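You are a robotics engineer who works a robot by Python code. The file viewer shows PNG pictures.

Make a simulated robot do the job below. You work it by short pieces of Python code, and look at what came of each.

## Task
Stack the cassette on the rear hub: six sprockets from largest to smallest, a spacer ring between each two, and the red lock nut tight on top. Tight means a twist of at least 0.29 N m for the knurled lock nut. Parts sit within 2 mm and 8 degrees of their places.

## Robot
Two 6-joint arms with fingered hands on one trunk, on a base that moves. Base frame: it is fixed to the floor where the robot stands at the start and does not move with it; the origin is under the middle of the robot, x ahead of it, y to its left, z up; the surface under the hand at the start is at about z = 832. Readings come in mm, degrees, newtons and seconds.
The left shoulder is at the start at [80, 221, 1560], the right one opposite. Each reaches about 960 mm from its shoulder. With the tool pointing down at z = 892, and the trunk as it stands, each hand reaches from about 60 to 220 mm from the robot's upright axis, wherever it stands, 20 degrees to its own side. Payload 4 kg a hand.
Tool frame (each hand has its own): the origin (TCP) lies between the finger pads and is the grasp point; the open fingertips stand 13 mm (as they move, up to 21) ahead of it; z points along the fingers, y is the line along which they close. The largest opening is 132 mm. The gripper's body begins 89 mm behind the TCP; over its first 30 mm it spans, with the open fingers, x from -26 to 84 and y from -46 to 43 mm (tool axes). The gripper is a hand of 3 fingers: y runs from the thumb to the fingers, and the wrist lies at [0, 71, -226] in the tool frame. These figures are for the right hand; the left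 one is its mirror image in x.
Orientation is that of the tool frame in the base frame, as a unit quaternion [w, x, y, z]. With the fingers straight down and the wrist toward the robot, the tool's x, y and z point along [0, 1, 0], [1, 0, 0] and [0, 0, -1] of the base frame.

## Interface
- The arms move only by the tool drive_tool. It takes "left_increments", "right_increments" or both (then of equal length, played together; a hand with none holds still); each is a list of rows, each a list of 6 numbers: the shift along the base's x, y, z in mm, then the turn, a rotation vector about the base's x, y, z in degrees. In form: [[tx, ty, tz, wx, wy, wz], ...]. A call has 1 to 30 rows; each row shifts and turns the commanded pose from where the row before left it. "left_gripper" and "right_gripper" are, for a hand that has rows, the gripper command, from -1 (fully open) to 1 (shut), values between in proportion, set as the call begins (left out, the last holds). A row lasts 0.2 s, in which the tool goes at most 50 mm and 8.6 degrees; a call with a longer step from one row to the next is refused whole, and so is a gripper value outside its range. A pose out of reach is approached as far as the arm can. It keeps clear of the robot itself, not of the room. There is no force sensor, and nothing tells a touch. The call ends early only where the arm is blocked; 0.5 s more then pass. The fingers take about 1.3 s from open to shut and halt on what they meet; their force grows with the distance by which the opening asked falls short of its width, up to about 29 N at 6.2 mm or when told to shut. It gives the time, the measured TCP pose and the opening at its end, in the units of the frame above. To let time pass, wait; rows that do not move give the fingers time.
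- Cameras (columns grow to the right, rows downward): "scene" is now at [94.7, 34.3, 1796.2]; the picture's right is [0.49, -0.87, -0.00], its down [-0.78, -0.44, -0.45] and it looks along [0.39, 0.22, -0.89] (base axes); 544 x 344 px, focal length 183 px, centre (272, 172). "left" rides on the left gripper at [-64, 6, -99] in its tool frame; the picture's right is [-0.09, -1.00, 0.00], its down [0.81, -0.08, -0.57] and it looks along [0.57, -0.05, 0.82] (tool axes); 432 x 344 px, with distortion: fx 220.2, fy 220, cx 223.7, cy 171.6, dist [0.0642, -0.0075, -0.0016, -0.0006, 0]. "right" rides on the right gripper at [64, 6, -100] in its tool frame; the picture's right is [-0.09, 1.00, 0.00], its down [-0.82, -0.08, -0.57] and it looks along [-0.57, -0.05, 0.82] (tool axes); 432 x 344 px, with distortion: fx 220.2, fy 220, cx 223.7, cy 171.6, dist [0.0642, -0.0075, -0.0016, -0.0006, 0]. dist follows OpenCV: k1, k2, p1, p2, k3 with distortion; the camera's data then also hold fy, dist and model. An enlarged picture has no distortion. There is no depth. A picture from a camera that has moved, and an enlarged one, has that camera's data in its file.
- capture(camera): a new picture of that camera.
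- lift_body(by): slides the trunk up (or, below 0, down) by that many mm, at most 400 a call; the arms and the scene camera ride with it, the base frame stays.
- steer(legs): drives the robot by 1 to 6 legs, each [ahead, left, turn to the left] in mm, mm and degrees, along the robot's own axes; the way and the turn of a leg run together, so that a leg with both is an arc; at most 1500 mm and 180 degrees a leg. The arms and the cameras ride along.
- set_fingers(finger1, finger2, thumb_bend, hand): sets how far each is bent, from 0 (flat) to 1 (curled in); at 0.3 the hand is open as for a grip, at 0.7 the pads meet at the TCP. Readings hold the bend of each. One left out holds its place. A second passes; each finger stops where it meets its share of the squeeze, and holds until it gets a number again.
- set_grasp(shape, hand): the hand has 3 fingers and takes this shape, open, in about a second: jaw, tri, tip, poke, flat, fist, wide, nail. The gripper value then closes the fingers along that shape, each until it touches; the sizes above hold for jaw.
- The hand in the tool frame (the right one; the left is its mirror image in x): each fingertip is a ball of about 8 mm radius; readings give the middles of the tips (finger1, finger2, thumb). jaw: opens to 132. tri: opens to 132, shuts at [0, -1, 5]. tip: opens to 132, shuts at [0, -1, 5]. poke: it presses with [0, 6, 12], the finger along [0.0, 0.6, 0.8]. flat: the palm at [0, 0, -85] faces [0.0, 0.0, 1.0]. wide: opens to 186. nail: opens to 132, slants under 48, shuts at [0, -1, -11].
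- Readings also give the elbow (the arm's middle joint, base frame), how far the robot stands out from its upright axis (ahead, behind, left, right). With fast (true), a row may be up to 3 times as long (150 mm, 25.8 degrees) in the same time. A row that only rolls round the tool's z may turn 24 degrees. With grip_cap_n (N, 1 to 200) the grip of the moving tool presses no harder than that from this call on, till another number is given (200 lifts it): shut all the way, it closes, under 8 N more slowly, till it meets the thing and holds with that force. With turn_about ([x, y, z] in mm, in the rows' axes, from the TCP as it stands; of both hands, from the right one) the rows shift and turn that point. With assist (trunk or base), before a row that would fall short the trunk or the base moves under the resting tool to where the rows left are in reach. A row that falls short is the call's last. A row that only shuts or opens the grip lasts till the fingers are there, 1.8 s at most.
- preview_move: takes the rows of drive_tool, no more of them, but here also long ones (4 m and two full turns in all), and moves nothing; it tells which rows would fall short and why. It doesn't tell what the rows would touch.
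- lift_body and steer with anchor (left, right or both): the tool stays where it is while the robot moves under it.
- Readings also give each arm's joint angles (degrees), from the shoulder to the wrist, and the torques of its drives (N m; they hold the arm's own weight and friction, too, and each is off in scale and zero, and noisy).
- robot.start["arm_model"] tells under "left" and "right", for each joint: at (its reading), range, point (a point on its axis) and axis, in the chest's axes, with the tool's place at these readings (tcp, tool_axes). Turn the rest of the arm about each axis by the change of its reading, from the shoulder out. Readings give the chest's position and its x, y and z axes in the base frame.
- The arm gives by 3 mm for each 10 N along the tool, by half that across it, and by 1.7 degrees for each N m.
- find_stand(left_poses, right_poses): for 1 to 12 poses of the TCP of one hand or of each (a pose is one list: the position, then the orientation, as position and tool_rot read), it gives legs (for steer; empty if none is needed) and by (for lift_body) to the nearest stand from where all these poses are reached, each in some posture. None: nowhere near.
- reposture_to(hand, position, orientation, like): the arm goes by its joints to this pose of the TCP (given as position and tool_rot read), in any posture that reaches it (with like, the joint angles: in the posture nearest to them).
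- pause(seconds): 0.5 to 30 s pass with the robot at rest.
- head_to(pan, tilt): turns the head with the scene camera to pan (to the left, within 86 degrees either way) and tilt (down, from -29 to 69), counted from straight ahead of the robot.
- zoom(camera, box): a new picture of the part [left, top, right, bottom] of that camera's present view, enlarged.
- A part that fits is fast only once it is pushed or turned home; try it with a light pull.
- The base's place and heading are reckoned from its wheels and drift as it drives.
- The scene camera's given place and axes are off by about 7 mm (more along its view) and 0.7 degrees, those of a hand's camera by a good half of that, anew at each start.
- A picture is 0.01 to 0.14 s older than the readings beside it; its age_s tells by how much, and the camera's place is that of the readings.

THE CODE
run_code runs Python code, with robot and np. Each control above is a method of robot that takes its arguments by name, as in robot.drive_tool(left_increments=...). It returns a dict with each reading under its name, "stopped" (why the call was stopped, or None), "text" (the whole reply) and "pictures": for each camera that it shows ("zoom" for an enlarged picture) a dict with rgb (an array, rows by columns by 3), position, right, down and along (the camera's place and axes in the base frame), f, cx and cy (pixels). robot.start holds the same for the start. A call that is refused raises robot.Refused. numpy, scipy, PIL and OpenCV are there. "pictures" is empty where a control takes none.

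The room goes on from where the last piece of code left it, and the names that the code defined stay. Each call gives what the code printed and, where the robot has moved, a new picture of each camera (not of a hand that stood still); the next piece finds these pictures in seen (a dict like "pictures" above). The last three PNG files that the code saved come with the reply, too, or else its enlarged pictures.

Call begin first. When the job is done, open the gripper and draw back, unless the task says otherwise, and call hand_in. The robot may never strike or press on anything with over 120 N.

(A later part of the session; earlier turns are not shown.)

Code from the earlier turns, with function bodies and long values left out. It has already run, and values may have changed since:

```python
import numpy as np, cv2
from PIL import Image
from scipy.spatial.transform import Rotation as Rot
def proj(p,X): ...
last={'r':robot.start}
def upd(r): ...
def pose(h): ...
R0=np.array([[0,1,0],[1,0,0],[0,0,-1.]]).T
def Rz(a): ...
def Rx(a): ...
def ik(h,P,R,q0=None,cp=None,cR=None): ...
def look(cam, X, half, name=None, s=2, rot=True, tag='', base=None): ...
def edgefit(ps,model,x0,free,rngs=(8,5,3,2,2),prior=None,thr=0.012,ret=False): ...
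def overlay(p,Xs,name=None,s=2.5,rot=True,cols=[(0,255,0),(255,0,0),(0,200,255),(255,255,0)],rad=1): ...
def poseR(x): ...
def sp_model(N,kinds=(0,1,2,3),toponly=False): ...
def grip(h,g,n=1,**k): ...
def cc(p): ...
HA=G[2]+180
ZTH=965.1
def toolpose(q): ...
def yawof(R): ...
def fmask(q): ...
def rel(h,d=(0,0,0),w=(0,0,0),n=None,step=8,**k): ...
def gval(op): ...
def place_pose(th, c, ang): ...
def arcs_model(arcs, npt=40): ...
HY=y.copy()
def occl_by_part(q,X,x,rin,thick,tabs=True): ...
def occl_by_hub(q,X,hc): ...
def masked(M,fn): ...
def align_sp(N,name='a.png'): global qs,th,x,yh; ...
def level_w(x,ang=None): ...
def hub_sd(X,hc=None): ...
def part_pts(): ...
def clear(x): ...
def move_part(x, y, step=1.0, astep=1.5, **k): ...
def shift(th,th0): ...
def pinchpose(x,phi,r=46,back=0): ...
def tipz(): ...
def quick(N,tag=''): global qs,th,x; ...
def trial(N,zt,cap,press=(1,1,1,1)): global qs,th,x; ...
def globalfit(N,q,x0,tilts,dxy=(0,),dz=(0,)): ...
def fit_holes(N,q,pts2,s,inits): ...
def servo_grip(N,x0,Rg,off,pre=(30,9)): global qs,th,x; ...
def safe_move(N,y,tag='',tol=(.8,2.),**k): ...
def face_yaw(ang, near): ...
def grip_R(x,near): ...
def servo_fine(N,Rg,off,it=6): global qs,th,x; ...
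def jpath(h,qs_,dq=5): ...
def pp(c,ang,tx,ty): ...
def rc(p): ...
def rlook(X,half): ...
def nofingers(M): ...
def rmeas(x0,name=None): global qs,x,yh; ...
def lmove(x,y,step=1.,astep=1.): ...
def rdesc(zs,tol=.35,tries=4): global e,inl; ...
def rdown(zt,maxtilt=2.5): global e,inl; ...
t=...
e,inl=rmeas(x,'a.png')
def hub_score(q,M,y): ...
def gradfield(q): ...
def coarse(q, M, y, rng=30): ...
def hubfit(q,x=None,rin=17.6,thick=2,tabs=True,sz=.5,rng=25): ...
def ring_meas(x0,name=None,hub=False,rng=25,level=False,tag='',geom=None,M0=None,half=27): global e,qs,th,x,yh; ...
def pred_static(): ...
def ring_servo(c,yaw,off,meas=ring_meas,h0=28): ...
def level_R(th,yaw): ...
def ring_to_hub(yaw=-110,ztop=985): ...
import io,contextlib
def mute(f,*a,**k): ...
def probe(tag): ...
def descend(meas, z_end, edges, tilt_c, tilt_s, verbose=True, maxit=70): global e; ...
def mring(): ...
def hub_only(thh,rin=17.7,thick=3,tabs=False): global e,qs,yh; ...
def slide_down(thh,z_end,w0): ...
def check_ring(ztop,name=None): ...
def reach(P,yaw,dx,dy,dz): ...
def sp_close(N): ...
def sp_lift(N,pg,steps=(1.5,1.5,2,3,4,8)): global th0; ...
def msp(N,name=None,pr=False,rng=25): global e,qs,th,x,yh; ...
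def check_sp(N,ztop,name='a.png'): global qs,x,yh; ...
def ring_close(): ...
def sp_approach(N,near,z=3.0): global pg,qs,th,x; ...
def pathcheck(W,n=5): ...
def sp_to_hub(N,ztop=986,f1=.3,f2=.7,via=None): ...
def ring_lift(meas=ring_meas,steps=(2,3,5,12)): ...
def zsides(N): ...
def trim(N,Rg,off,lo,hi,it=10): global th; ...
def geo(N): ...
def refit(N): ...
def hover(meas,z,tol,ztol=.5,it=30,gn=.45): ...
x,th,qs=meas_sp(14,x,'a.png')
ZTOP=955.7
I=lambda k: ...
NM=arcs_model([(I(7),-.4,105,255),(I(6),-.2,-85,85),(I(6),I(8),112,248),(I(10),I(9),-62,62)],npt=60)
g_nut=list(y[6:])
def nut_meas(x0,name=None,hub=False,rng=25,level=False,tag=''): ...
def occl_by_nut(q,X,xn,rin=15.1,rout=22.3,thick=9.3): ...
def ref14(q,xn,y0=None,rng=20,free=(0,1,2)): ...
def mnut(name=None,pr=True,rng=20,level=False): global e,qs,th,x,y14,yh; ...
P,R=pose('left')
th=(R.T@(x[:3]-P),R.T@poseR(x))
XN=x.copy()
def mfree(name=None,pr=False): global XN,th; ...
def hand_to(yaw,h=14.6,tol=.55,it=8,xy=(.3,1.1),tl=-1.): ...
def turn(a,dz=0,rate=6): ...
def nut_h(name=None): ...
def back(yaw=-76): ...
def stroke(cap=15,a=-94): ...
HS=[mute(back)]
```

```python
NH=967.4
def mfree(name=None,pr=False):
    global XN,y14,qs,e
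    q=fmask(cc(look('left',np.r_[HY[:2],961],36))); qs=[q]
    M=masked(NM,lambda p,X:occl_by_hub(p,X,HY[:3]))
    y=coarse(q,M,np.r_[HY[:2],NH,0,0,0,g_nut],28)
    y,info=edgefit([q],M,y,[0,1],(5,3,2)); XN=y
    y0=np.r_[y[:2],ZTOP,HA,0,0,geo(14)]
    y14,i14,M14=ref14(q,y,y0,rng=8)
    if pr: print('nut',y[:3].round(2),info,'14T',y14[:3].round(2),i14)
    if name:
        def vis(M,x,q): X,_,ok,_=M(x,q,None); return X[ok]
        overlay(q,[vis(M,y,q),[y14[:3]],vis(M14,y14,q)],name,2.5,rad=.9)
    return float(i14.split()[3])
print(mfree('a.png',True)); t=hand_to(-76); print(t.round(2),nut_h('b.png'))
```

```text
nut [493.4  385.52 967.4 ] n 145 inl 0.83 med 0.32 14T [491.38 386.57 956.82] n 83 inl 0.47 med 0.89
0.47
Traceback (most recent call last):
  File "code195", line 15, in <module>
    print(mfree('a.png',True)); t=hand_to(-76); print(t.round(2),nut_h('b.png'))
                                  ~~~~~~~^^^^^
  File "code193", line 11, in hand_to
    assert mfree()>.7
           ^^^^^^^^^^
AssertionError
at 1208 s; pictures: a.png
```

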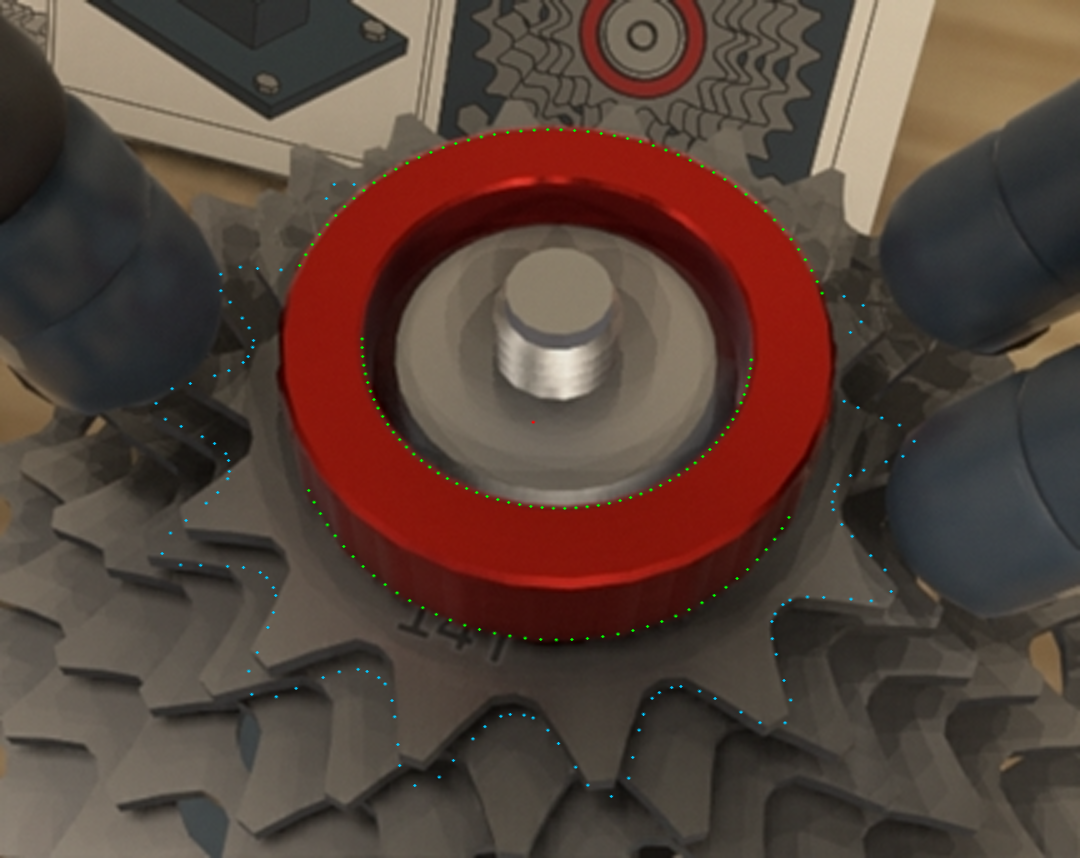

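```python
A14=HA-4
def mfree(name=None,pr=False):
    global XN,y14,qs,e,A14
    q=fmask(cc(look('left',np.r_[HY[:2],961],36))); qs=[q]
    M=masked(NM,lambda p,X:occl_by_hub(p,X,HY[:3]))
    y=coarse(q,M,np.r_[HY[:2],NH,0,0,0,g_nut],28)
    y,info=edgefit([q],M,y,[0,1],(5,3,2)); XN=y
    M14=masked(sp_model(14,(0,)),lambda p,X:occl_by_nut(p,X,y)&occl_by_hub(p,X,HY[:3])); best=None
    for a in (A14,HA,HA-5,HA+4):
        y1,i1=edgefit([q],M14,np.r_[y[:2],ZTOP,a,0,0,geo(14)],[0,1,3],(6,4,3)); y1,i1=edgefit([q],M14,y1,[0,1,2,3],(3,2,2))
        s=float(i1.split()[3])
        if best is None or s>best[0]: best=(s,y1,i1)
        if s>.88: break
    s,y14,i14=best; A14=y14[3]
    if pr: print('nut',y[:3].round(2),info,'14T',y14[:3].round(2),'angle %.1f'%(A14-HA),i14)
    if name:
        def vis(M,x,q): X,_,ok,_=M(x,q,None); return X[ok]
        overlay(q,[vis(M,y,q),[y14[:3]],vis(M14,y14,q)],name,2.5,rad=.9)
    return s
print(mfree('a.png',True)); print(nut_h('b.png'))
```

```text
nut [493.4  385.53 967.4 ] n 146 inl 0.79 med 0.31 14T [493.62 385.72 955.58] angle -3.9 n 105 inl 0.95 med 0.10
0.95
(np.float64(967.3357898824185), 'n 80 inl 0.90 med 0.41', 'n 106 inl 0.83 med 0.27')
at 1208 s; pictures: a.png, b.png
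```

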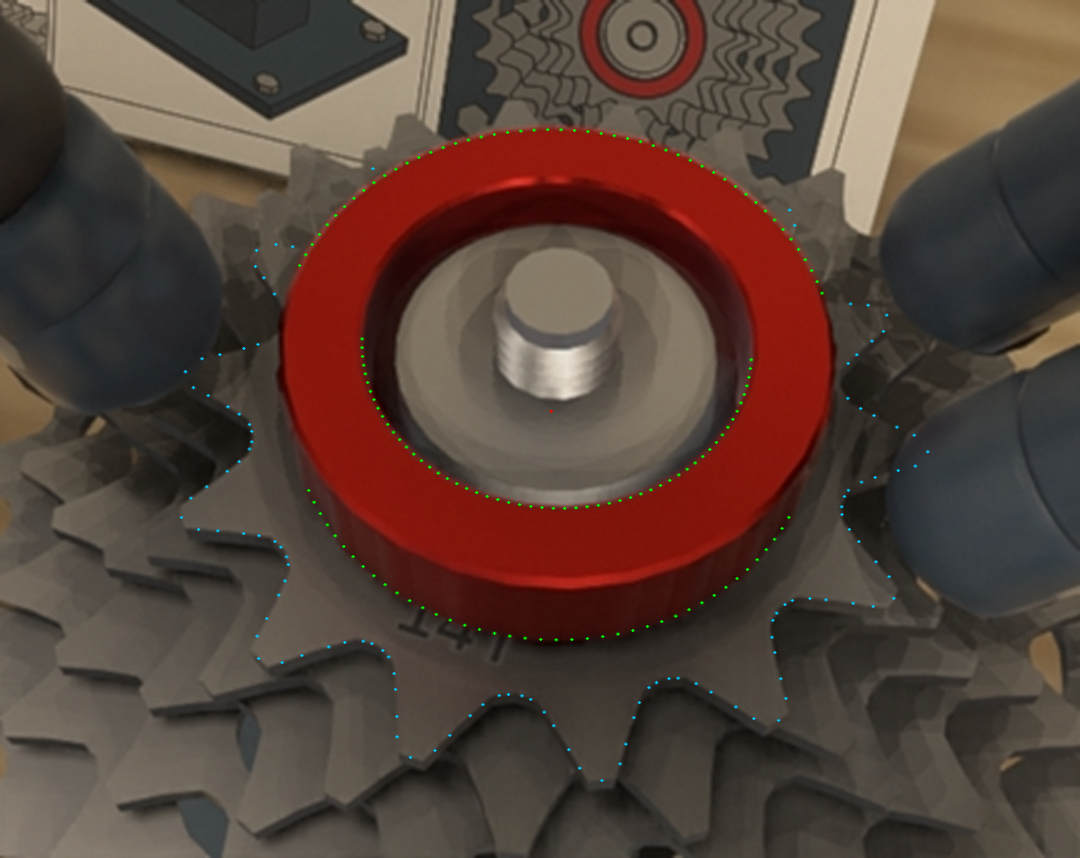

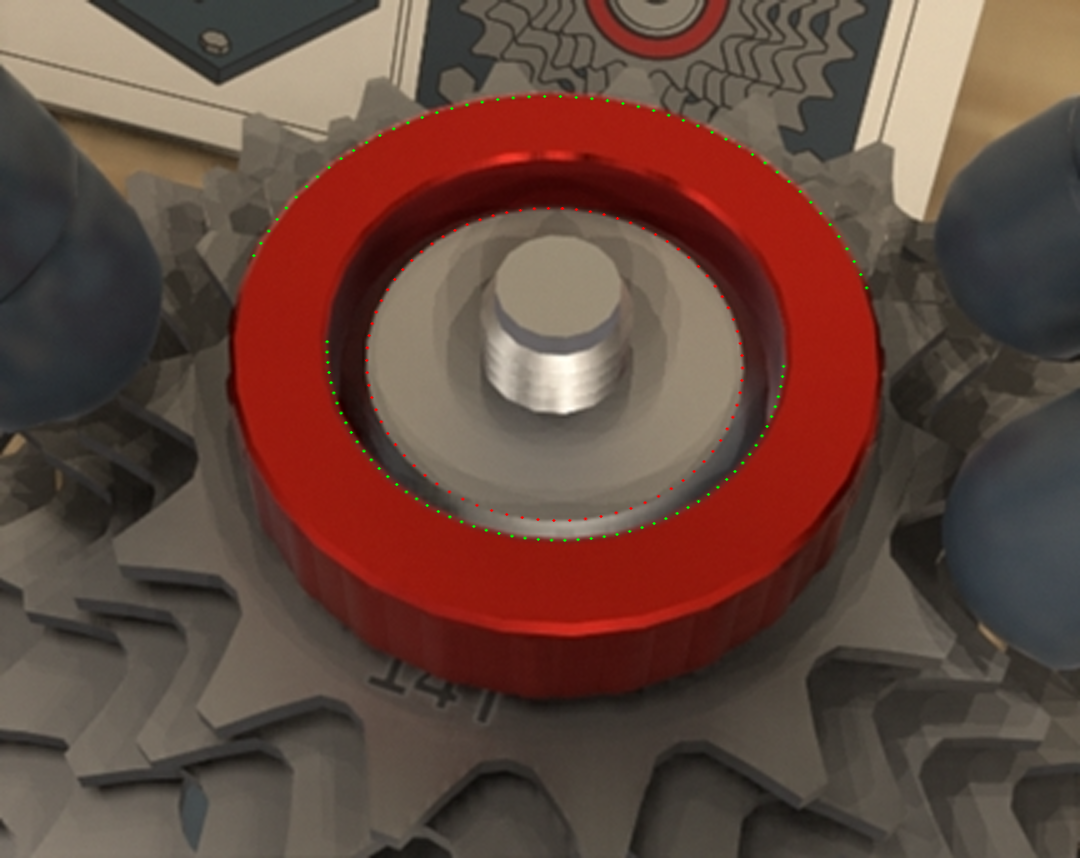

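```python
HS.append(967.34); HH=15.3
def back(yaw=-76):
    global NH
    grip('left',gval(52),1); upd(robot.pause(seconds=.5))
    rel('left',[0,0,1.5],step=1); turn(yaw-yawof(pose('left')[1]),0,8)
    t=hand_to(yaw,HH,tol=.45); h=nut_h(); NH=h[0]; print('nut top %.2f'%h[0],h[1:],'14T in tool',t.round(2),'angle %.1f'%(A14-HA)); return h[0]
hand_to(-76,HH,tol=.45)
for k in range(5):
    r=mute(stroke); print(r['stopped'],r['left_opening'],r['left_joint torques'])
    with contextlib.redirect_stdout(io.StringIO()) as f: HS.append(back())
    print(f.getvalue().splitlines()[-1])
    if r['stopped'] or HS[-2]-HS[-1]<.12: break
nut_h('a.png'); print(np.round(HS,2))
```

```text
None 35.4 [-0.05, 7.5, -1.2, 9.92, -1.07, 0.19, -0.07]
nut top 967.06 ('n 80 inl 0.86 med 0.44', 'n 106 inl 0.82 med 0.33') 14T in tool [ 0.37  0.49 15.29] angle -3.9
None 37.1 [0.66, 7.78, -1.3, 11.03, -0.72, 0.77, -0.06]
nut top 966.82 ('n 79 inl 0.82 med 0.42', 'n 106 inl 0.84 med 0.35') 14T in tool [ 0.39  0.91 15.46] angle -3.8
None 36.5 [-0.83, 5.63, -1.1, 8.9, 0.25, 0.01, 0.27]
nut top 966.55 ('n 79 inl 0.87 med 0.44', 'n 106 inl 0.88 med 0.30') 14T in tool [ 0.48  0.39 15.18] angle -3.8
None 37.0 [-0.32, 8.02, -0.27, 10.27, -0.32, 0.42, 0.28]
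nut top 966.28 ('n 78 inl 0.92 med 0.40', 'n 106 inl 0.90 med 0.30') 14T in tool [ 0.13  0.76 15.27] angle -3.9
None 36.1 [0.05, 5.93, -0.86, 8.39, -0.52, -0.26, 0.05]
nut top 966.10 ('n 80 inl 0.68 med 0.48', 'n 106 inl 0.84 med 0.34') 14T in tool [ 0.25  1.57 15.55] angle -3.9
[967.94 967.64 967.34 967.06 966.82 966.55 966.28 966.1 ]
at 1269 s; pictures: scene, a.png
```

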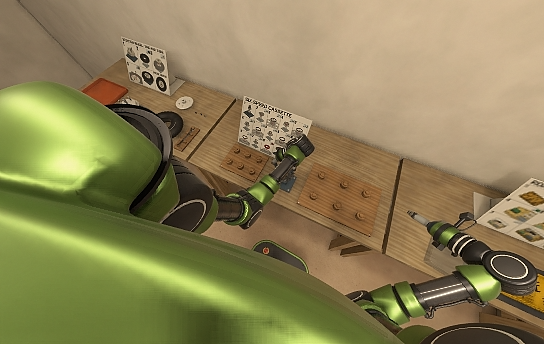

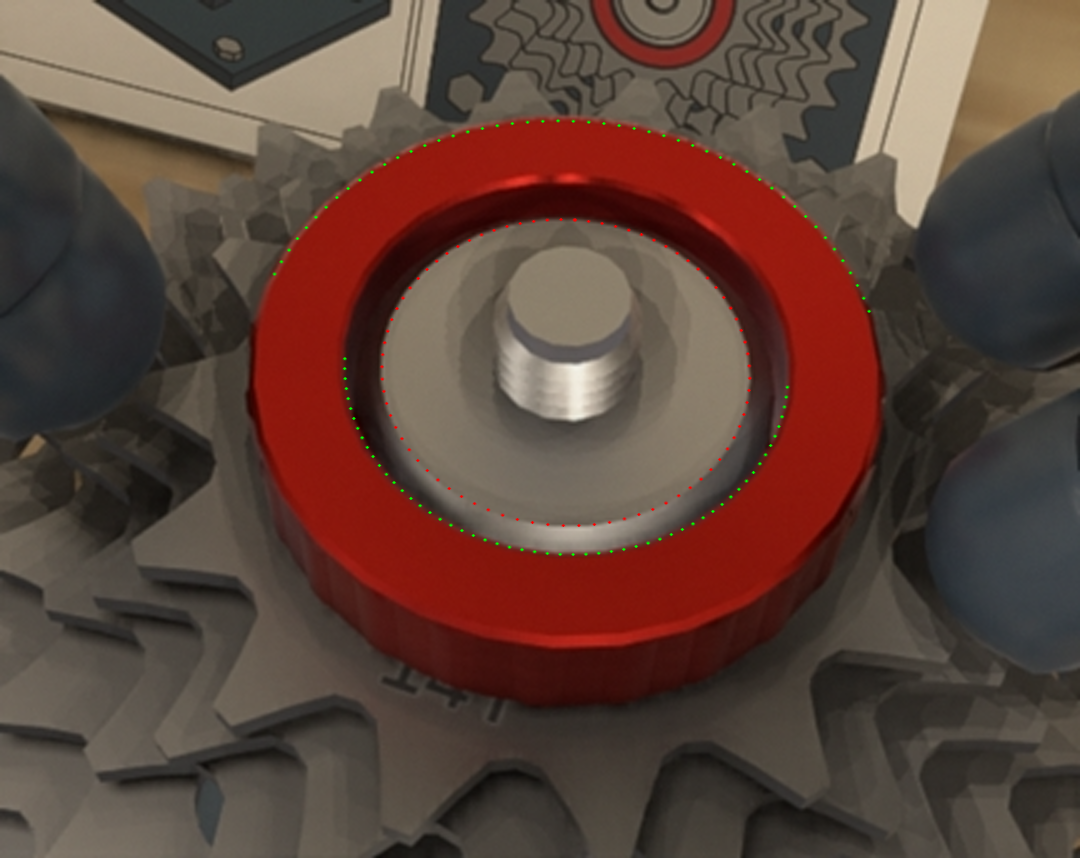

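```python
from scipy.ndimage import gaussian_filter1d, map_coordinates
def band(n_avg=3):
    out=[]
    for k in range(n_avg):
        q=fmask(cc(look('left',np.r_[XN[:2],NH-4],27)))
        if k==0:
            M=masked(NM,lambda p,X:occl_by_hub(p,X,HY[:3])); y=coarse(q,M,np.r_[XN[:2],NH,0,0,0,g_nut],20); y,info=edgefit([q],M,y,[0,1],(5,3,2))
            P,R=toolpose(q); yaw=yawof(R); q0=q
        A=np.arange(-75,75.01,.25); a=np.radians(yaw-90+A); zz=np.linspace(-1.3,-7.8,27)
        X=np.stack([y[0]+21.55*np.cos(a)[None]+0*zz[:,None],y[1]+21.55*np.sin(a)[None]+0*zz[:,None],y[2]+zz[:,None]+0*a[None]],-1)
        uv=proj(q,X.reshape(-1,3)).reshape(len(zz),len(a),2).astype(np.float32)
        out.append(cv2.remap(q['rgb'].astype(np.float32),uv[...,0],uv[...,1],cv2.INTER_CUBIC))
    im=np.mean(out,0); return A,im,yaw
A,im,yw=band()
pr=np.log(im[...,0].mean(0)); hp=gaussian_filter1d(pr,1.5)-gaussian_filter1d(pr,24)
m=np.abs(A)<50
print([(n,round(float(abs((hp[m]*np.exp(1j*np.radians(A[m])*n)).mean())*1e3),1)) for n in (18,20,24,28,30,32,36,40,44,48,54,60,64,72,80,90,96)])
v=np.clip(128+(np.log(im[...,0])-gaussian_filter1d(np.log(im[...,0]),24,axis=1))*900,0,255).astype(np.uint8)
Image.fromarray(cv2.resize(np.vstack([np.repeat(v[...,None],3,2),np.clip(im*1.8,0,255).astype(np.uint8)]),None,fx=2.5,fy=5,interpolation=cv2.INTER_CUBIC)).save('a.png')
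```

```text
[(18, 6.2), (20, 1.8), (24, 11.2), (28, 1.2), (30, 0.2), (32, 2.1), (36, 2.3), (40, 1.7), (44, 2.4), (48, 2.2), (54, 2.4), (60, 1.1), (64, 0.9), (72, 3.4), (80, 2.7), (90, 1.8), (96, 1.5)]
at 1269 s; pictures: a.png
```

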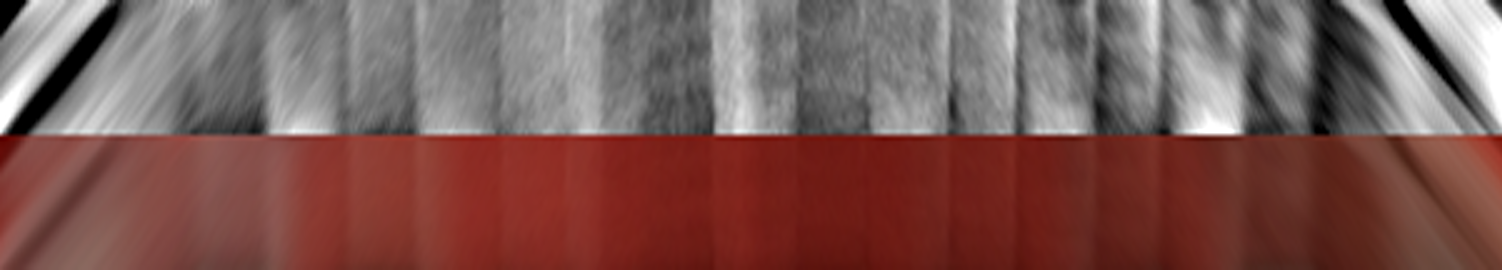

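```python
def ribs(lo=-45,hi=30):
    q=fmask(cc(look('left',np.r_[XN[:2],NH-4],27)))
    M=masked(NM,lambda p,X:occl_by_hub(p,X,HY[:3])); y=coarse(q,M,np.r_[XN[:2],NH,0,0,0,g_nut],24); y,info=edgefit([q],M,y,[0,1],(5,3,2))
    P,R=toolpose(q); yaw=yawof(R)
    A=np.arange(lo,hi,.25); a=np.radians(yaw-90+A); zz=np.linspace(-6,-11.5,23)
    X=np.stack([y[0]+21.55*np.cos(a)[None]+0*zz[:,None],y[1]+21.55*np.sin(a)[None]+0*zz[:,None],y[2]+zz[:,None]+0*a[None]],-1)
    uv=proj(q,X.reshape(-1,3)).reshape(len(zz),len(a),2).astype(np.float32)
    im=cv2.remap(q['rgb'].astype(np.float32),uv[...,0],uv[...,1],cv2.INTER_CUBIC)
    red=(im[...,0]-im[...,1])/(im[...,0]+im[...,1]+1); top=red[:4].mean(0); bot=red[-3:].mean(0)
    top=gaussian_filter1d(top,20); bot=gaussian_filter1d(bot,20)
    pr=np.clip((red-bot)/np.maximum(top-bot,.05),0,1).sum(0)*.25; pr=pr-np.polyval(np.polyfit(A,pr,3),A)
    c=(pr*np.exp(1j*np.radians(A)*24)).mean(); ph=np.degrees(np.angle(c))/24
    return yaw,ph,abs(c),im
wrap15=lambda d:(d+7.5)%15-7.5
def stroke2(cap=15,steps=(-23.5,)*4,g=30):
    grip('left',gval(g) if g else 1,2,grip_cap_n=cap); upd(robot.pause(seconds=.6))
    y0,p0,a0,im=ribs(); ims=[im]; print('   start yaw %.1f rib phase %.1f amp %.2f open %.1f'%(y0,p0,a0,last['r']['left_opening']))
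    for a in steps:
        r=turn(a,-.05,4); y1,p1,a1,im=ribs(); ims.append(im)
        print('   hand %.1f | ribs moved in hand %.1f (stuck would be %.1f) amp %.2f | open %.1f'%(y1-y0,wrap15(p1-p0),wrap15(-(y1-y0)),a1,r['left_opening']),r['stopped'],r['left_joint torques'][4:],r['left_fingertips'])
        slip=abs(wrap15(p1-p0))>3; y0,p0=y1,p1
        if r['stopped'] or slip: break
    Image.fromarray(cv2.resize(np.clip(np.vstack(ims)*1.8,0,255).astype(np.uint8),None,fx=3,fy=4,interpolation=cv2.INTER_CUBIC)).save('a.png')
    return slip
HH=14.7; hand_to(-76,HH,tol=.35)
print(stroke2()); HS.append(back())
```

```text
0.5454545454545454 open 36.6 [[-12.0, 26.5, 5.2], [12.4, 26.3, 5.2], [0.1, -25.6, 2.6]] [0.59, 0.59, 0.59]
   start yaw -76.2 rib phase 1.6 amp 0.11 open 36.5
   hand -23.3 | ribs moved in hand 0.7 (stuck would be -6.7) amp 0.10 | open 36.5 None [-0.17, -0.48, 0.19] [[-12.4, 25.0, 4.5], [12.4, 26.3, 5.2], [0.1, -25.6, 2.6]]
   hand -23.3 | ribs moved in hand -0.1 (stuck would be -6.7) amp 0.09 | open 36.5 None [-0.41, -0.1, 0.16] [[-12.2, 25.5, 5.3], [12.4, 26.3, 5.2], [0.1, -25.6, 2.6]]
   hand -23.9 | ribs moved in hand -1.1 (stuck would be -6.1) amp 0.08 | open 36.1 None [0.04, -0.27, 0.11] [[-12.2, 25.1, 5.2], [12.4, 26.3, 5.2], [0.1, -25.6, 2.6]]
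   hand -23.1 | ribs moved in hand 2.7 (stuck would be -6.9) amp 0.12 | open 35.9 None [0.02, 0.69, 0.2] [[-12.2, 25.1, 5.2], [12.4, 26.3, 5.2], [-0.1, -25.8, 4.1]]
False
0.21212121212121215 open 51.7 [[-11.5, 33.8, 5.3], [12.0, 32.9, 4.4], [-0.6, -35.2, 3.8]] [0.54, 0.55, 0.54]
nut top 965.83 ('n 80 inl 0.89 med 0.37', 'n 106 inl 0.85 med 0.27') 14T in tool [ 0.58  0.54 14.99] angle -4.1
at 1284 s; pictures: scene, a.png
```

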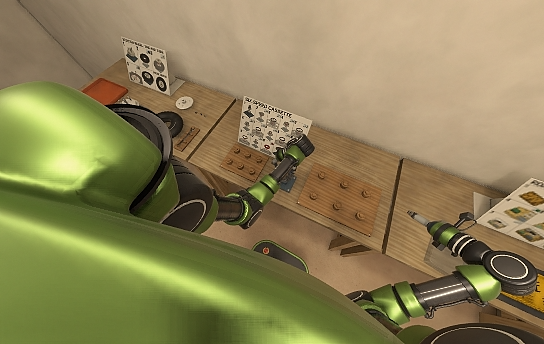

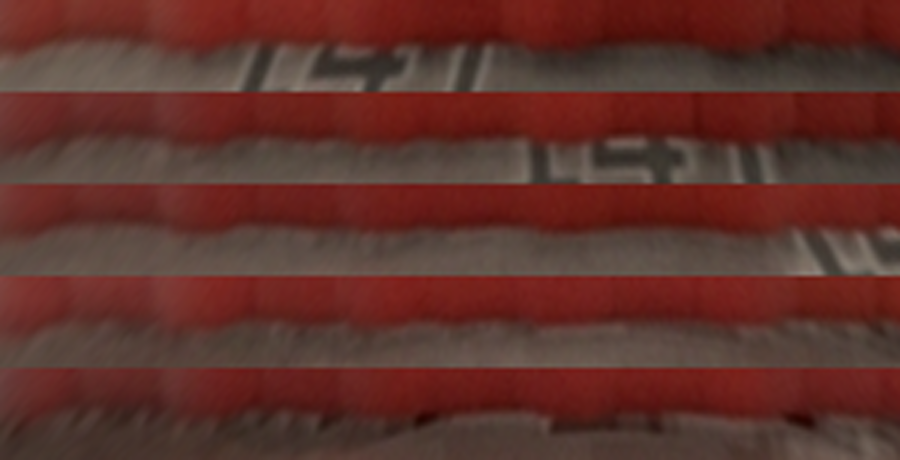

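```python
HH=14.5
for k in range(4):
    slip=stroke2()
    if slip: break
    with contextlib.redirect_stdout(io.StringIO()) as f: HS.append(back())
    print(f.getvalue().splitlines()[-1])
    if HS[-2]-HS[-1]<.1: break
print(slip,np.round(HS,2))
```

```text
0.5454545454545454 open 38.2 [[-12.0, 25.6, 5.3], [12.4, 25.5, 4.6], [-0.6, -26.9, 2.5]] [0.6, 0.6, 0.58]
   start yaw -76.3 rib phase -1.2 amp 0.12 open 37.9
   hand -22.9 | ribs moved in hand 0.7 (stuck would be -7.1) amp 0.10 | open 37.8 None [0.12, -0.51, 0.13] [[-12.0, 25.6, 5.3], [12.4, 25.5, 4.6], [-0.6, -26.9, 2.5]]
   hand -23.5 | ribs moved in hand 0.2 (stuck would be -6.5) amp 0.14 | open 37.9 None [0.33, -0.05, 0.35] [[-12.0, 25.6, 5.3], [12.4, 25.5, 4.6], [-0.6, -26.9, 2.5]]
   hand -23.6 | ribs moved in hand -0.5 (stuck would be -6.4) amp 0.11 | open 37.6 None [0.4, 0.2, 0.41] [[-12.0, 25.6, 5.3], [12.4, 25.5, 4.6], [-0.6, -26.9, 2.5]]
   hand -23.5 | ribs moved in hand -0.3 (stuck would be -6.5) amp 0.09 | open 37.1 None [0.48, 0.41, 0.43] [[-12.0, 25.6, 5.3], [12.4, 25.5, 4.6], [0.1, -26.7, 3.3]]
nut top 965.58 ('n 80 inl 0.84 med 0.40', 'n 106 inl 0.87 med 0.25') 14T in tool [-0.08  0.39 14.83] angle -4.2
0.5454545454545454 open 36.5 [[-11.3, 26.9, 4.9], [12.3, 26.9, 4.8], [0.7, -25.6, 3.3]] [0.59, 0.59, 0.59]
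   start yaw -75.8 rib phase -4.2 amp 0.09 open 36.3
   hand -23.6 | ribs moved in hand 1.1 (stuck would be -6.4) amp 0.09 | open 36.3 None [0.08, -0.47, 0.13] [[-11.3, 26.9, 4.9], [12.3, 25.3, 5.2], [0.7, -25.6, 3.3]]
   hand -23.4 | ribs moved in hand 1.0 (stuck would be -6.6) amp 0.09 | open 36.6 None [-0.55, 0.24, 0.31] [[-11.3, 26.9, 4.9], [11.6, 26.0, 5.2], [-0.3, -26.2, 2.6]]
   hand -23.6 | ribs moved in hand -0.8 (stuck would be -6.4) amp 0.09 | open 36.9 None [-0.82, 0.35, 0.05] [[-11.3, 26.9, 4.9], [11.6, 26.0, 5.2], [-0.3, -26.2, 2.6]]
   hand -23.5 | ribs moved in hand 0.9 (stuck would be -6.5) amp 0.09 | open 36.9 None [-0.56, 0.88, 0.02] [[-11.3, 26.9, 4.9], [11.6, 26.0, 5.2], [-0.3, -26.2, 2.6]]
nut top 965.35 ('n 80 inl 0.85 med 0.41', 'n 106 inl 0.87 med 0.24') 14T in tool [ 0.77  0.59 14.35] angle -4.3
0.5454545454545454 open 35.9 [[-11.5, 24.5, 4.8], [11.9, 26.0, 5.7], [0.3, -26.3, 3.1]] [0.6, 0.59, 0.59]
   start yaw -75.9 rib phase -6.4 amp 0.09 open 36.0
   hand -23.1 | ribs moved in hand 0.2 (stuck would be -6.9) amp 0.10 | open 36.4 None [0.01, -0.19, 0.25] [[-11.5, 24.5, 4.8], [13.0, 25.0, 4.4], [-0.3, -25.9, 3.1]]
   hand -23.5 | ribs moved in hand 0.2 (stuck would be -6.5) amp 0.08 | open 36.8 None [-0.32, 0.71, 0.53] [[-11.5, 24.5, 4.8], [13.0, 25.0, 4.4], [-0.3, -25.9, 3.1]]
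   hand -23.8 | ribs moved in hand 0.2 (stuck would be -6.2) amp 0.08 | open 36.9 None [-0.41, 1.05, 0.36] [[-11.5, 24.5, 4.8], [11.7, 25.7, 3.8], [-0.3, -25.9, 3.1]]
   hand -23.4 | ribs moved in hand 5.6 (stuck would be -6.6) amp 0.17 | open 36.9 None [0.01, 0.18, 0.05] [[-11.5, 24.5, 4.8], [11.7, 25.7, 3.8], [-0.3, -25.9, 3.1]]
True [967.94 967.64 967.34 967.06 966.82 966.55 966.28 966.1  965.83 965.58 965.35]
at 1324 s; pictures: scene, left, a.png
```

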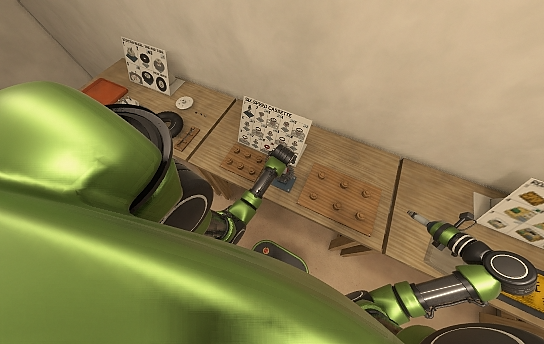

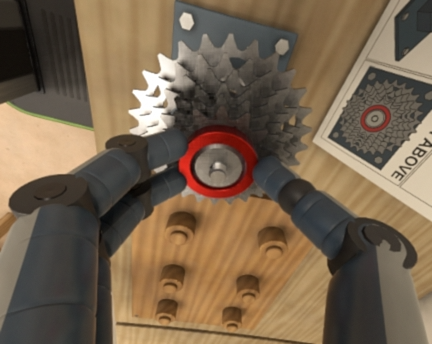

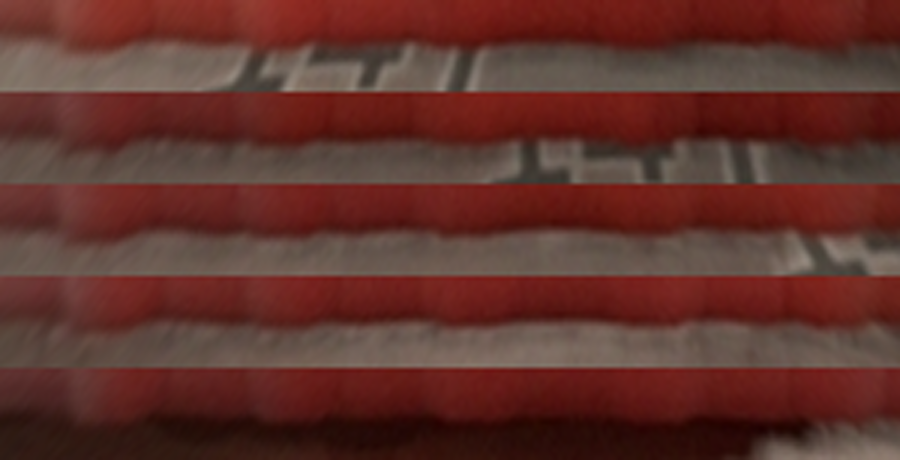

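```python
with contextlib.redirect_stdout(io.StringIO()) as f: HS.append(back())
print(f.getvalue().splitlines()[-1])
for k in range(3):
    slip=stroke2(steps=(-23.5,)*3)
    if slip: break
    turn(-23.5,0,4)
    with contextlib.redirect_stdout(io.StringIO()) as f: HS.append(back())
    print(f.getvalue().splitlines()[-1])
    if HS[-2]-HS[-1]<.1: break
print(slip,np.round(HS,2))
```

```text
nut top 965.17 ('n 80 inl 0.56 med 0.51', 'n 106 inl 0.83 med 0.32') 14T in tool [ 0.98  0.72 14.61] angle -4.3
0.5454545454545454 open 36.7 [[-12.3, 25.0, 5.0], [12.6, 26.2, 4.9], [0.1, -25.8, 3.4]] [0.6, 0.59, 0.59]
   start yaw -75.9 rib phase 5.7 amp 0.09 open 36.0
   hand -23.3 | ribs moved in hand 1.5 (stuck would be -6.7) amp 0.11 | open 35.6 None [0.05, -0.4, 0.09] [[-12.3, 25.0, 5.0], [12.6, 26.2, 4.9], [0.1, -25.8, 3.4]]
   hand -23.7 | ribs moved in hand 0.1 (stuck would be -6.3) amp 0.09 | open 35.6 None [-0.03, -0.24, 0.25] [[-12.6, 24.6, 4.8], [12.3, 25.1, 4.5], [0.1, -25.8, 3.4]]
   hand -23.3 | ribs moved in hand -2.8 (stuck would be -6.7) amp 0.02 | open 35.7 None [0.19, 0.77, 0.53] [[-12.6, 24.6, 4.8], [12.3, 25.1, 4.5], [-0.8, -27.2, 4.6]]
nut top 964.93 ('n 80 inl 0.46 med 0.79', 'n 105 inl 0.78 med 0.46') 14T in tool [-0.17  0.67 14.18] angle -4.4
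0.5454545454545454 open 33.2 [[-12.3, 23.6, 4.5], [12.7, 23.3, 3.8], [0.0, -23.7, 3.2]] [0.61, 0.61, 0.6]
   start yaw -76.0 rib phase 4.7 amp 0.10 open 31.4
   hand -23.0 | ribs moved in hand 3.8 (stuck would be -7.0) amp 0.12 | open 31.6 None [0.93, 0.84, 0.65] [[-11.9, 22.2, 4.5], [11.7, 23.2, 3.8], [-0.1, -19.4, 1.8]]
True [967.94 967.64 967.34 967.06 966.82 966.55 966.28 966.1  965.83 965.58 965.35 965.17 964.93]
at 1349 s; pictures: scene, left, a.png
```

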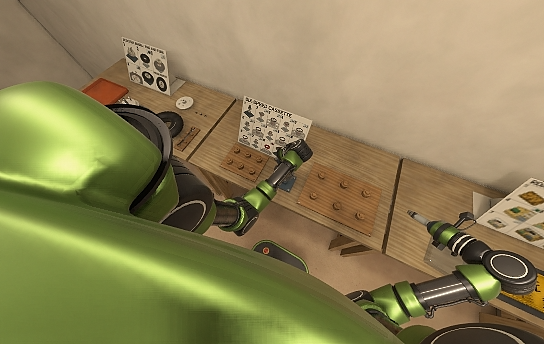

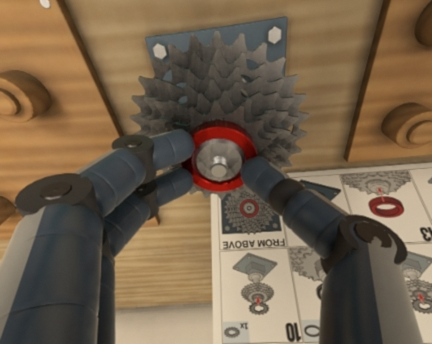

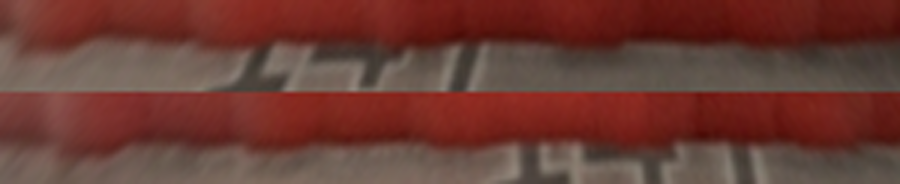

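```python
def back(yaw=-76,tl=-2.):
    global NH
    grip('left',gval(52),1); upd(robot.pause(seconds=.5))
    rel('left',[0,0,2.5],step=1); turn(yaw-yawof(pose('left')[1]),0,8)
    t=hand_to(yaw,HH,tol=.35,tl=tl,it=10); h=nut_h(); NH=h[0]; print('nut top %.2f'%h[0],h[1:],'14T in tool',t.round(2),'angle %.1f'%(A14-HA)); return h[0]
HH=12.4; HS.append(back())
y0,p0,a0,im=ribs(); print(y0,p0,a0)
grip('left',gval(44),1,grip_cap_n=15); upd(robot.pause(seconds=.5))
grip('left',gval(30),2,grip_cap_n=15); upd(robot.pause(seconds=1.)); print(last['r']['left_opening'],last['r']['left_fingertips'])
mfree('a.png',True); P,R=toolpose(qs[0]); print((R.T@(y14[:3]-P)).round(2))
```

```text
0.21212121212121215 open 52.4 [[-11.3, 33.8, 4.5], [12.2, 34.0, 4.6], [0.2, -36.6, 4.6]] [0.54, 0.54, 0.54]
nut top 964.91 ('n 80 inl 0.46 med 0.91', 'n 105 inl 0.72 med 0.51') 14T in tool [ 0.01  1.19 12.26] angle -4.3
-76.05448831814189 0.8352776894006109 0.09669042149602633
0.33333333333333337 open 43.4 [[-12.2, 28.7, 5.6], [12.0, 28.6, 4.9], [0.2, -32.5, 3.5]] [0.57, 0.58, 0.56]
0.5454545454545454 open 37.1 [[-12.6, 27.6, 5.3], [11.9, 26.3, 4.6], [0.5, -25.7, 4.7]] [0.59, 0.59, 0.59]
36.9 [[-12.6, 27.6, 5.3], [11.9, 26.3, 4.6], [0.5, -25.7, 4.7]]
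nut [492.94 384.66 964.91] n 134 inl 0.83 med 0.31 14T [493.23 384.7  955.1 ] angle -4.0 n 72 inl 0.93 med 0.09
[-0.17  1.61 12.99]
at 1359 s; pictures: scene, left, a.png
```

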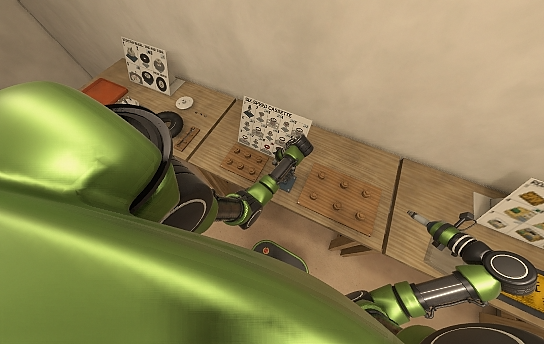

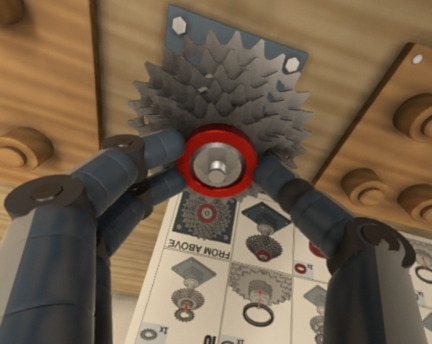

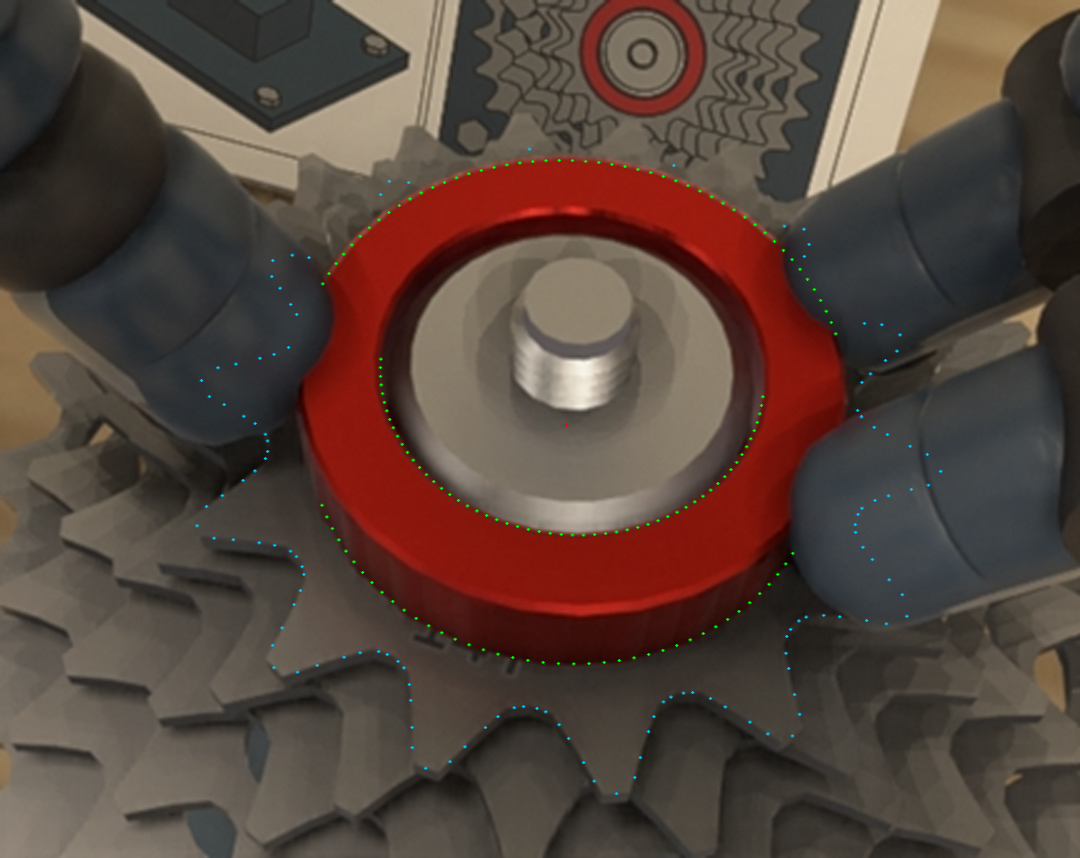

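```python
def creep(n,step=-6,dz0=0,maxslip=9,wmin=34.,name='a.png'):
    if dz0: rel('left',[0,0,dz0],step=.5)
    y0,p0,a0,im=ribs(); ims=[im]; S=0; T=0
    for k in range(n):
        r=turn(step,0,3); y1,p1,a1,im=ribs(); ims.append(im)
        d=(p1-p0+4.5)%15-4.5; S+=d; T+=y1-y0
        print('   yaw %.1f hand %.1f nut %.1f slip %.1f amp %.2f | open %.1f'%(y1,T,T+S,S,a1,r['left_opening']),r['stopped'],r['left_joint torques'][4:],[t[2] for t in r['left_fingertips']])
        y0,p0=y1,p1
        if r['stopped'] or S>maxslip or r['left_opening']<wmin: break
    Image.fromarray(cv2.resize(np.clip(np.vstack(ims)*1.8,0,255).astype(np.uint8),None,fx=3,fy=3,interpolation=cv2.INTER_CUBIC)).save(name)
    return T,S
print(creep(12,dz0=-1.))
```

```text
yaw -81.0 hand -5.0 nut -0.6 slip 4.4 amp 0.11 | open 37.0 None [-0.36, 0.22, 0.15] [5.3, 4.6, 4.7]
   yaw -87.4 hand -11.4 nut -3.3 slip 8.1 amp 0.10 | open 37.0 None [0.03, -0.83, -0.31] [5.3, 4.6, 4.7]
   yaw -93.3 hand -17.3 nut -7.8 slip 9.6 amp 0.08 | open 37.0 None [0.32, -0.8, -0.34] [5.3, 4.6, 4.7]
(np.float64(-17.34732684259467), np.float64(9.581812023304025))
at 1363 s; pictures: scene, left, a.png
```

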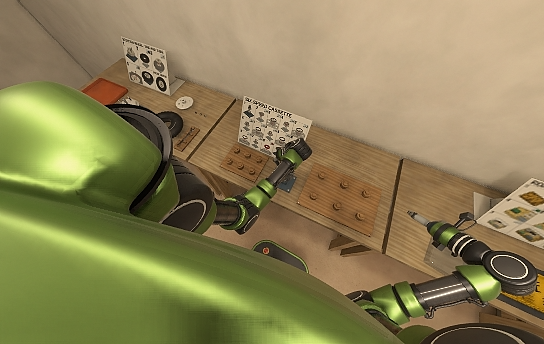

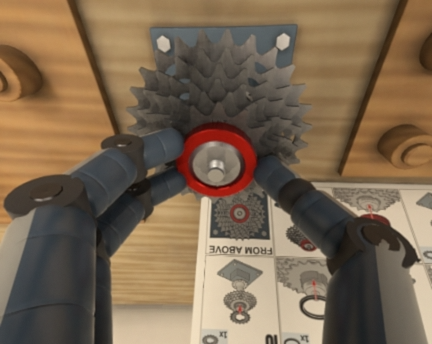

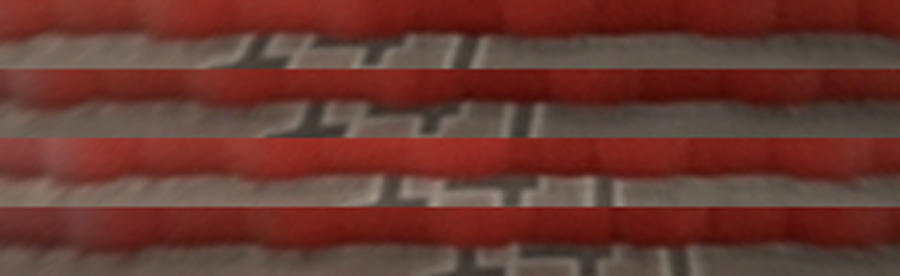

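```python
print(creep(8,maxslip=16)); print(nut_h())
```

```text
yaw -99.1 hand -5.8 nut -4.9 slip 0.9 amp 0.09 | open 37.0 None [0.46, -0.93, -0.13] [5.3, 5.1, 4.7]
   yaw -105.3 hand -11.9 nut -10.1 slip 1.9 amp 0.08 | open 37.0 None [-0.11, -0.97, -0.34] [5.3, 5.1, 4.7]
   yaw -111.1 hand -17.8 nut -16.2 slip 1.6 amp 0.06 | open 37.3 None [-0.59, -0.78, -0.35] [5.3, 4.9, 4.7]
   yaw -117.3 hand -24.0 nut -22.4 slip 1.5 amp 0.10 | open 37.5 None [-0.54, -0.78, -0.37] [5.3, 4.9, 4.7]
   yaw -123.2 hand -29.9 nut -26.3 slip 3.6 amp 0.10 | open 37.3 None [-0.34, -0.75, -0.36] [5.3, 4.9, 4.7]
   yaw -129.3 hand -36.0 nut -31.7 slip 4.3 amp 0.09 | open 37.2 None [-0.69, -0.82, -0.25] [5.3, 4.7, 4.7]
   yaw -135.3 hand -42.0 nut -36.9 slip 5.1 amp 0.10 | open 37.2 None [-1.12, -0.87, -0.49] [5.3, 4.7, 3.1]
   yaw -141.1 hand -47.8 nut -42.9 slip 4.9 amp 0.09 | open 37.2 None [-0.99, -1.03, -0.62] [5.3, 4.7, 3.5]
(np.float64(-47.77001414277581), np.float64(4.911895612757616))
(np.float64(964.9190958464128), 'n 80 inl 0.46 med 0.96', 'n 93 inl 0.61 med 0.46')
at 1370 s; pictures: scene, left, a.png
```

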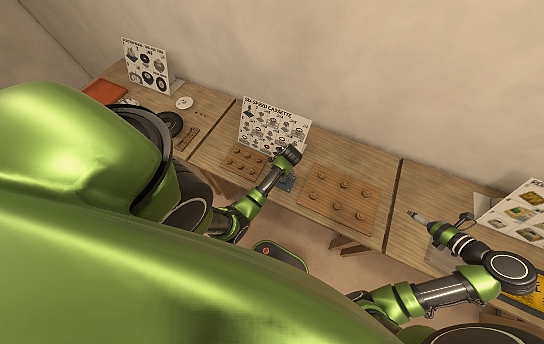

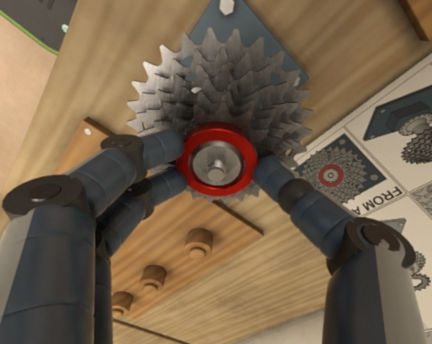

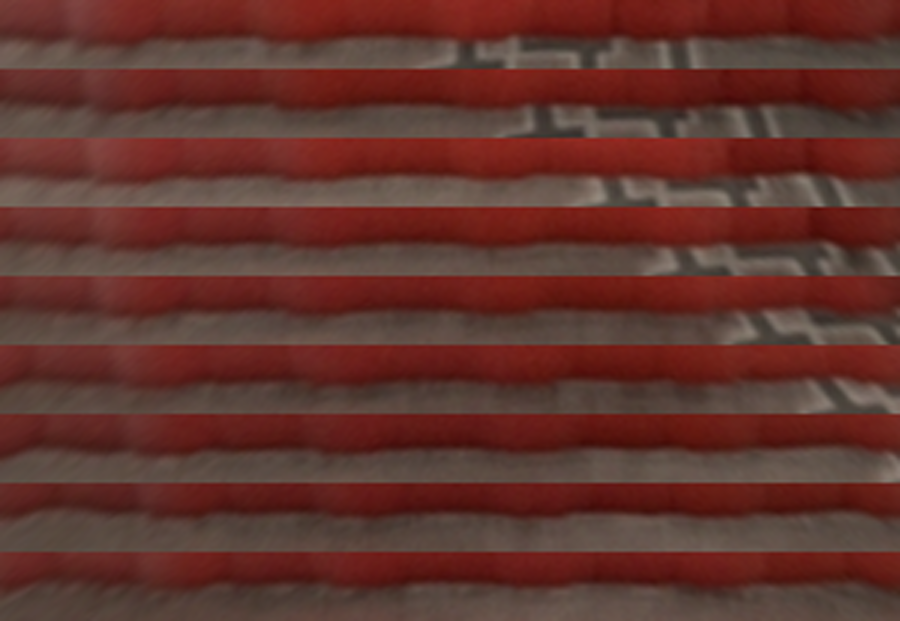

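```python
print(creep(3,maxslip=16,name='b.png'))
HH=12.6; HS.append(back()); print(ribs()[:3]); nut_h('a.png')
```

```text
yaw -147.2 hand -6.1 nut -7.6 slip -1.6 amp 0.05 | open 37.3 None [-0.89, -0.99, -0.55] [5.3, 4.7, 3.5]
   yaw -153.2 hand -12.1 nut -13.7 slip -1.6 amp 0.03 | open 37.6 None [-0.98, -0.98, -0.6] [5.3, 4.7, 4.9]
   yaw -159.5 hand -18.4 nut -24.3 slip -5.9 amp 0.08 | open 37.4 None [-1.36, -0.71, -0.47] [5.3, 4.7, 4.4]
(np.float64(-18.413664474555958), np.float64(-5.853742354452908))
0.21212121212121215 open 52.3 [[-11.8, 34.0, 4.5], [12.5, 34.6, 4.7], [0.4, -35.8, 3.7]] [0.54, 0.53, 0.54]
nut top 964.78 ('n 77 inl 0.49 med 0.72', 'n 104 inl 0.65 med 0.53') 14T in tool [ 1.23  1.06 12.65] angle -4.0
(np.float64(-76.01430093295598), np.float64(-5.683543610380394), np.float64(0.06489120014955367))
at 1379 s; pictures: scene, left, b.png, a.png
```

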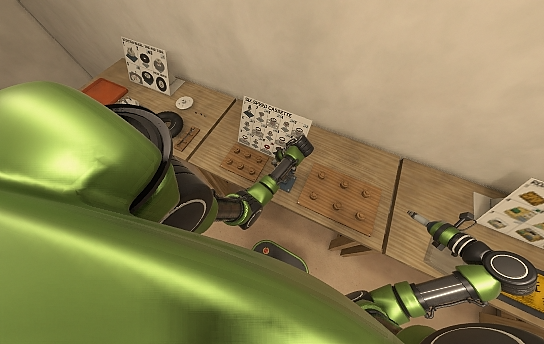

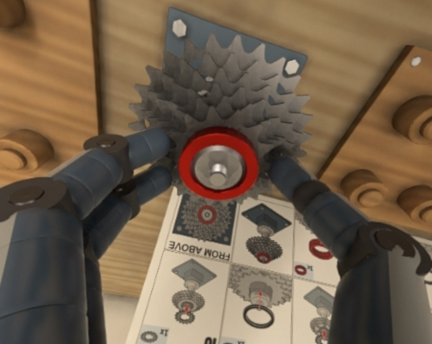

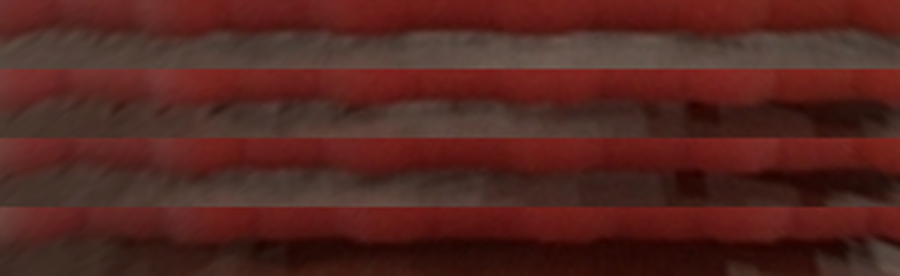

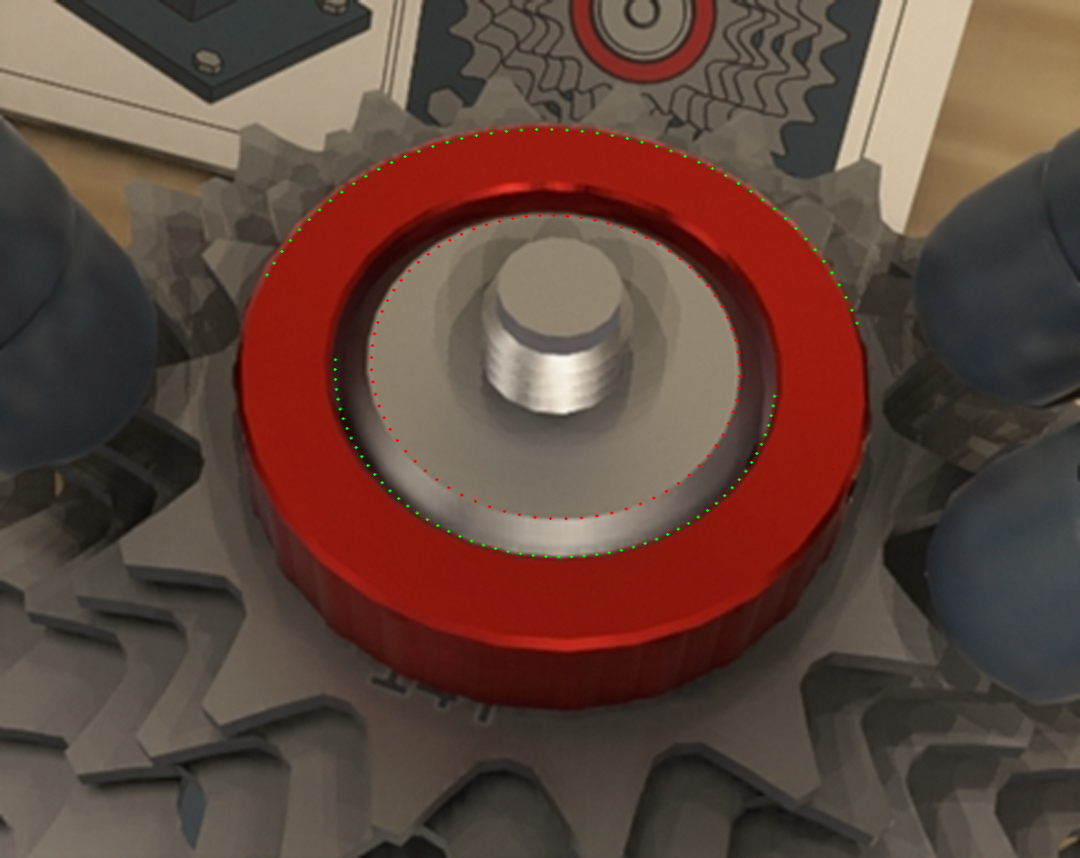

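```python
grip('left',gval(44),1,grip_cap_n=15); upd(robot.pause(seconds=.5))
grip('left',gval(30),2,grip_cap_n=15); upd(robot.pause(seconds=1.)); print(last['r']['left_opening'],last['r']['left_fingertips'],last['r']['left_joint torques'][4:])
print(creep(11,dz0=-.6,maxslip=20))
```

```text
0.33333333333333337 open 43.4 [[-11.9, 28.6, 4.9], [11.8, 28.6, 5.5], [0.5, -31.5, 4.2]] [0.57, 0.57, 0.57]
0.5454545454545454 open 32.9 [[-12.4, 22.9, 5.1], [12.3, 24.4, 5.3], [0.6, -25.1, 4.1]] [0.61, 0.61, 0.6]
31.3 [[-11.8, 21.4, 4.7], [11.8, 23.7, 4.9], [0.3, -23.6, 3.3]] [0.18, 0.42, 0.71]
   yaw -81.5 hand -5.4 nut -3.3 slip 2.1 amp 0.10 | open 31.0 None [0.24, 0.12, 0.31] [4.7, 4.9, 3.4]
(np.float64(-5.412505746930464), np.float64(2.089212606492948))
at 1385 s; pictures: scene, left, a.png
```

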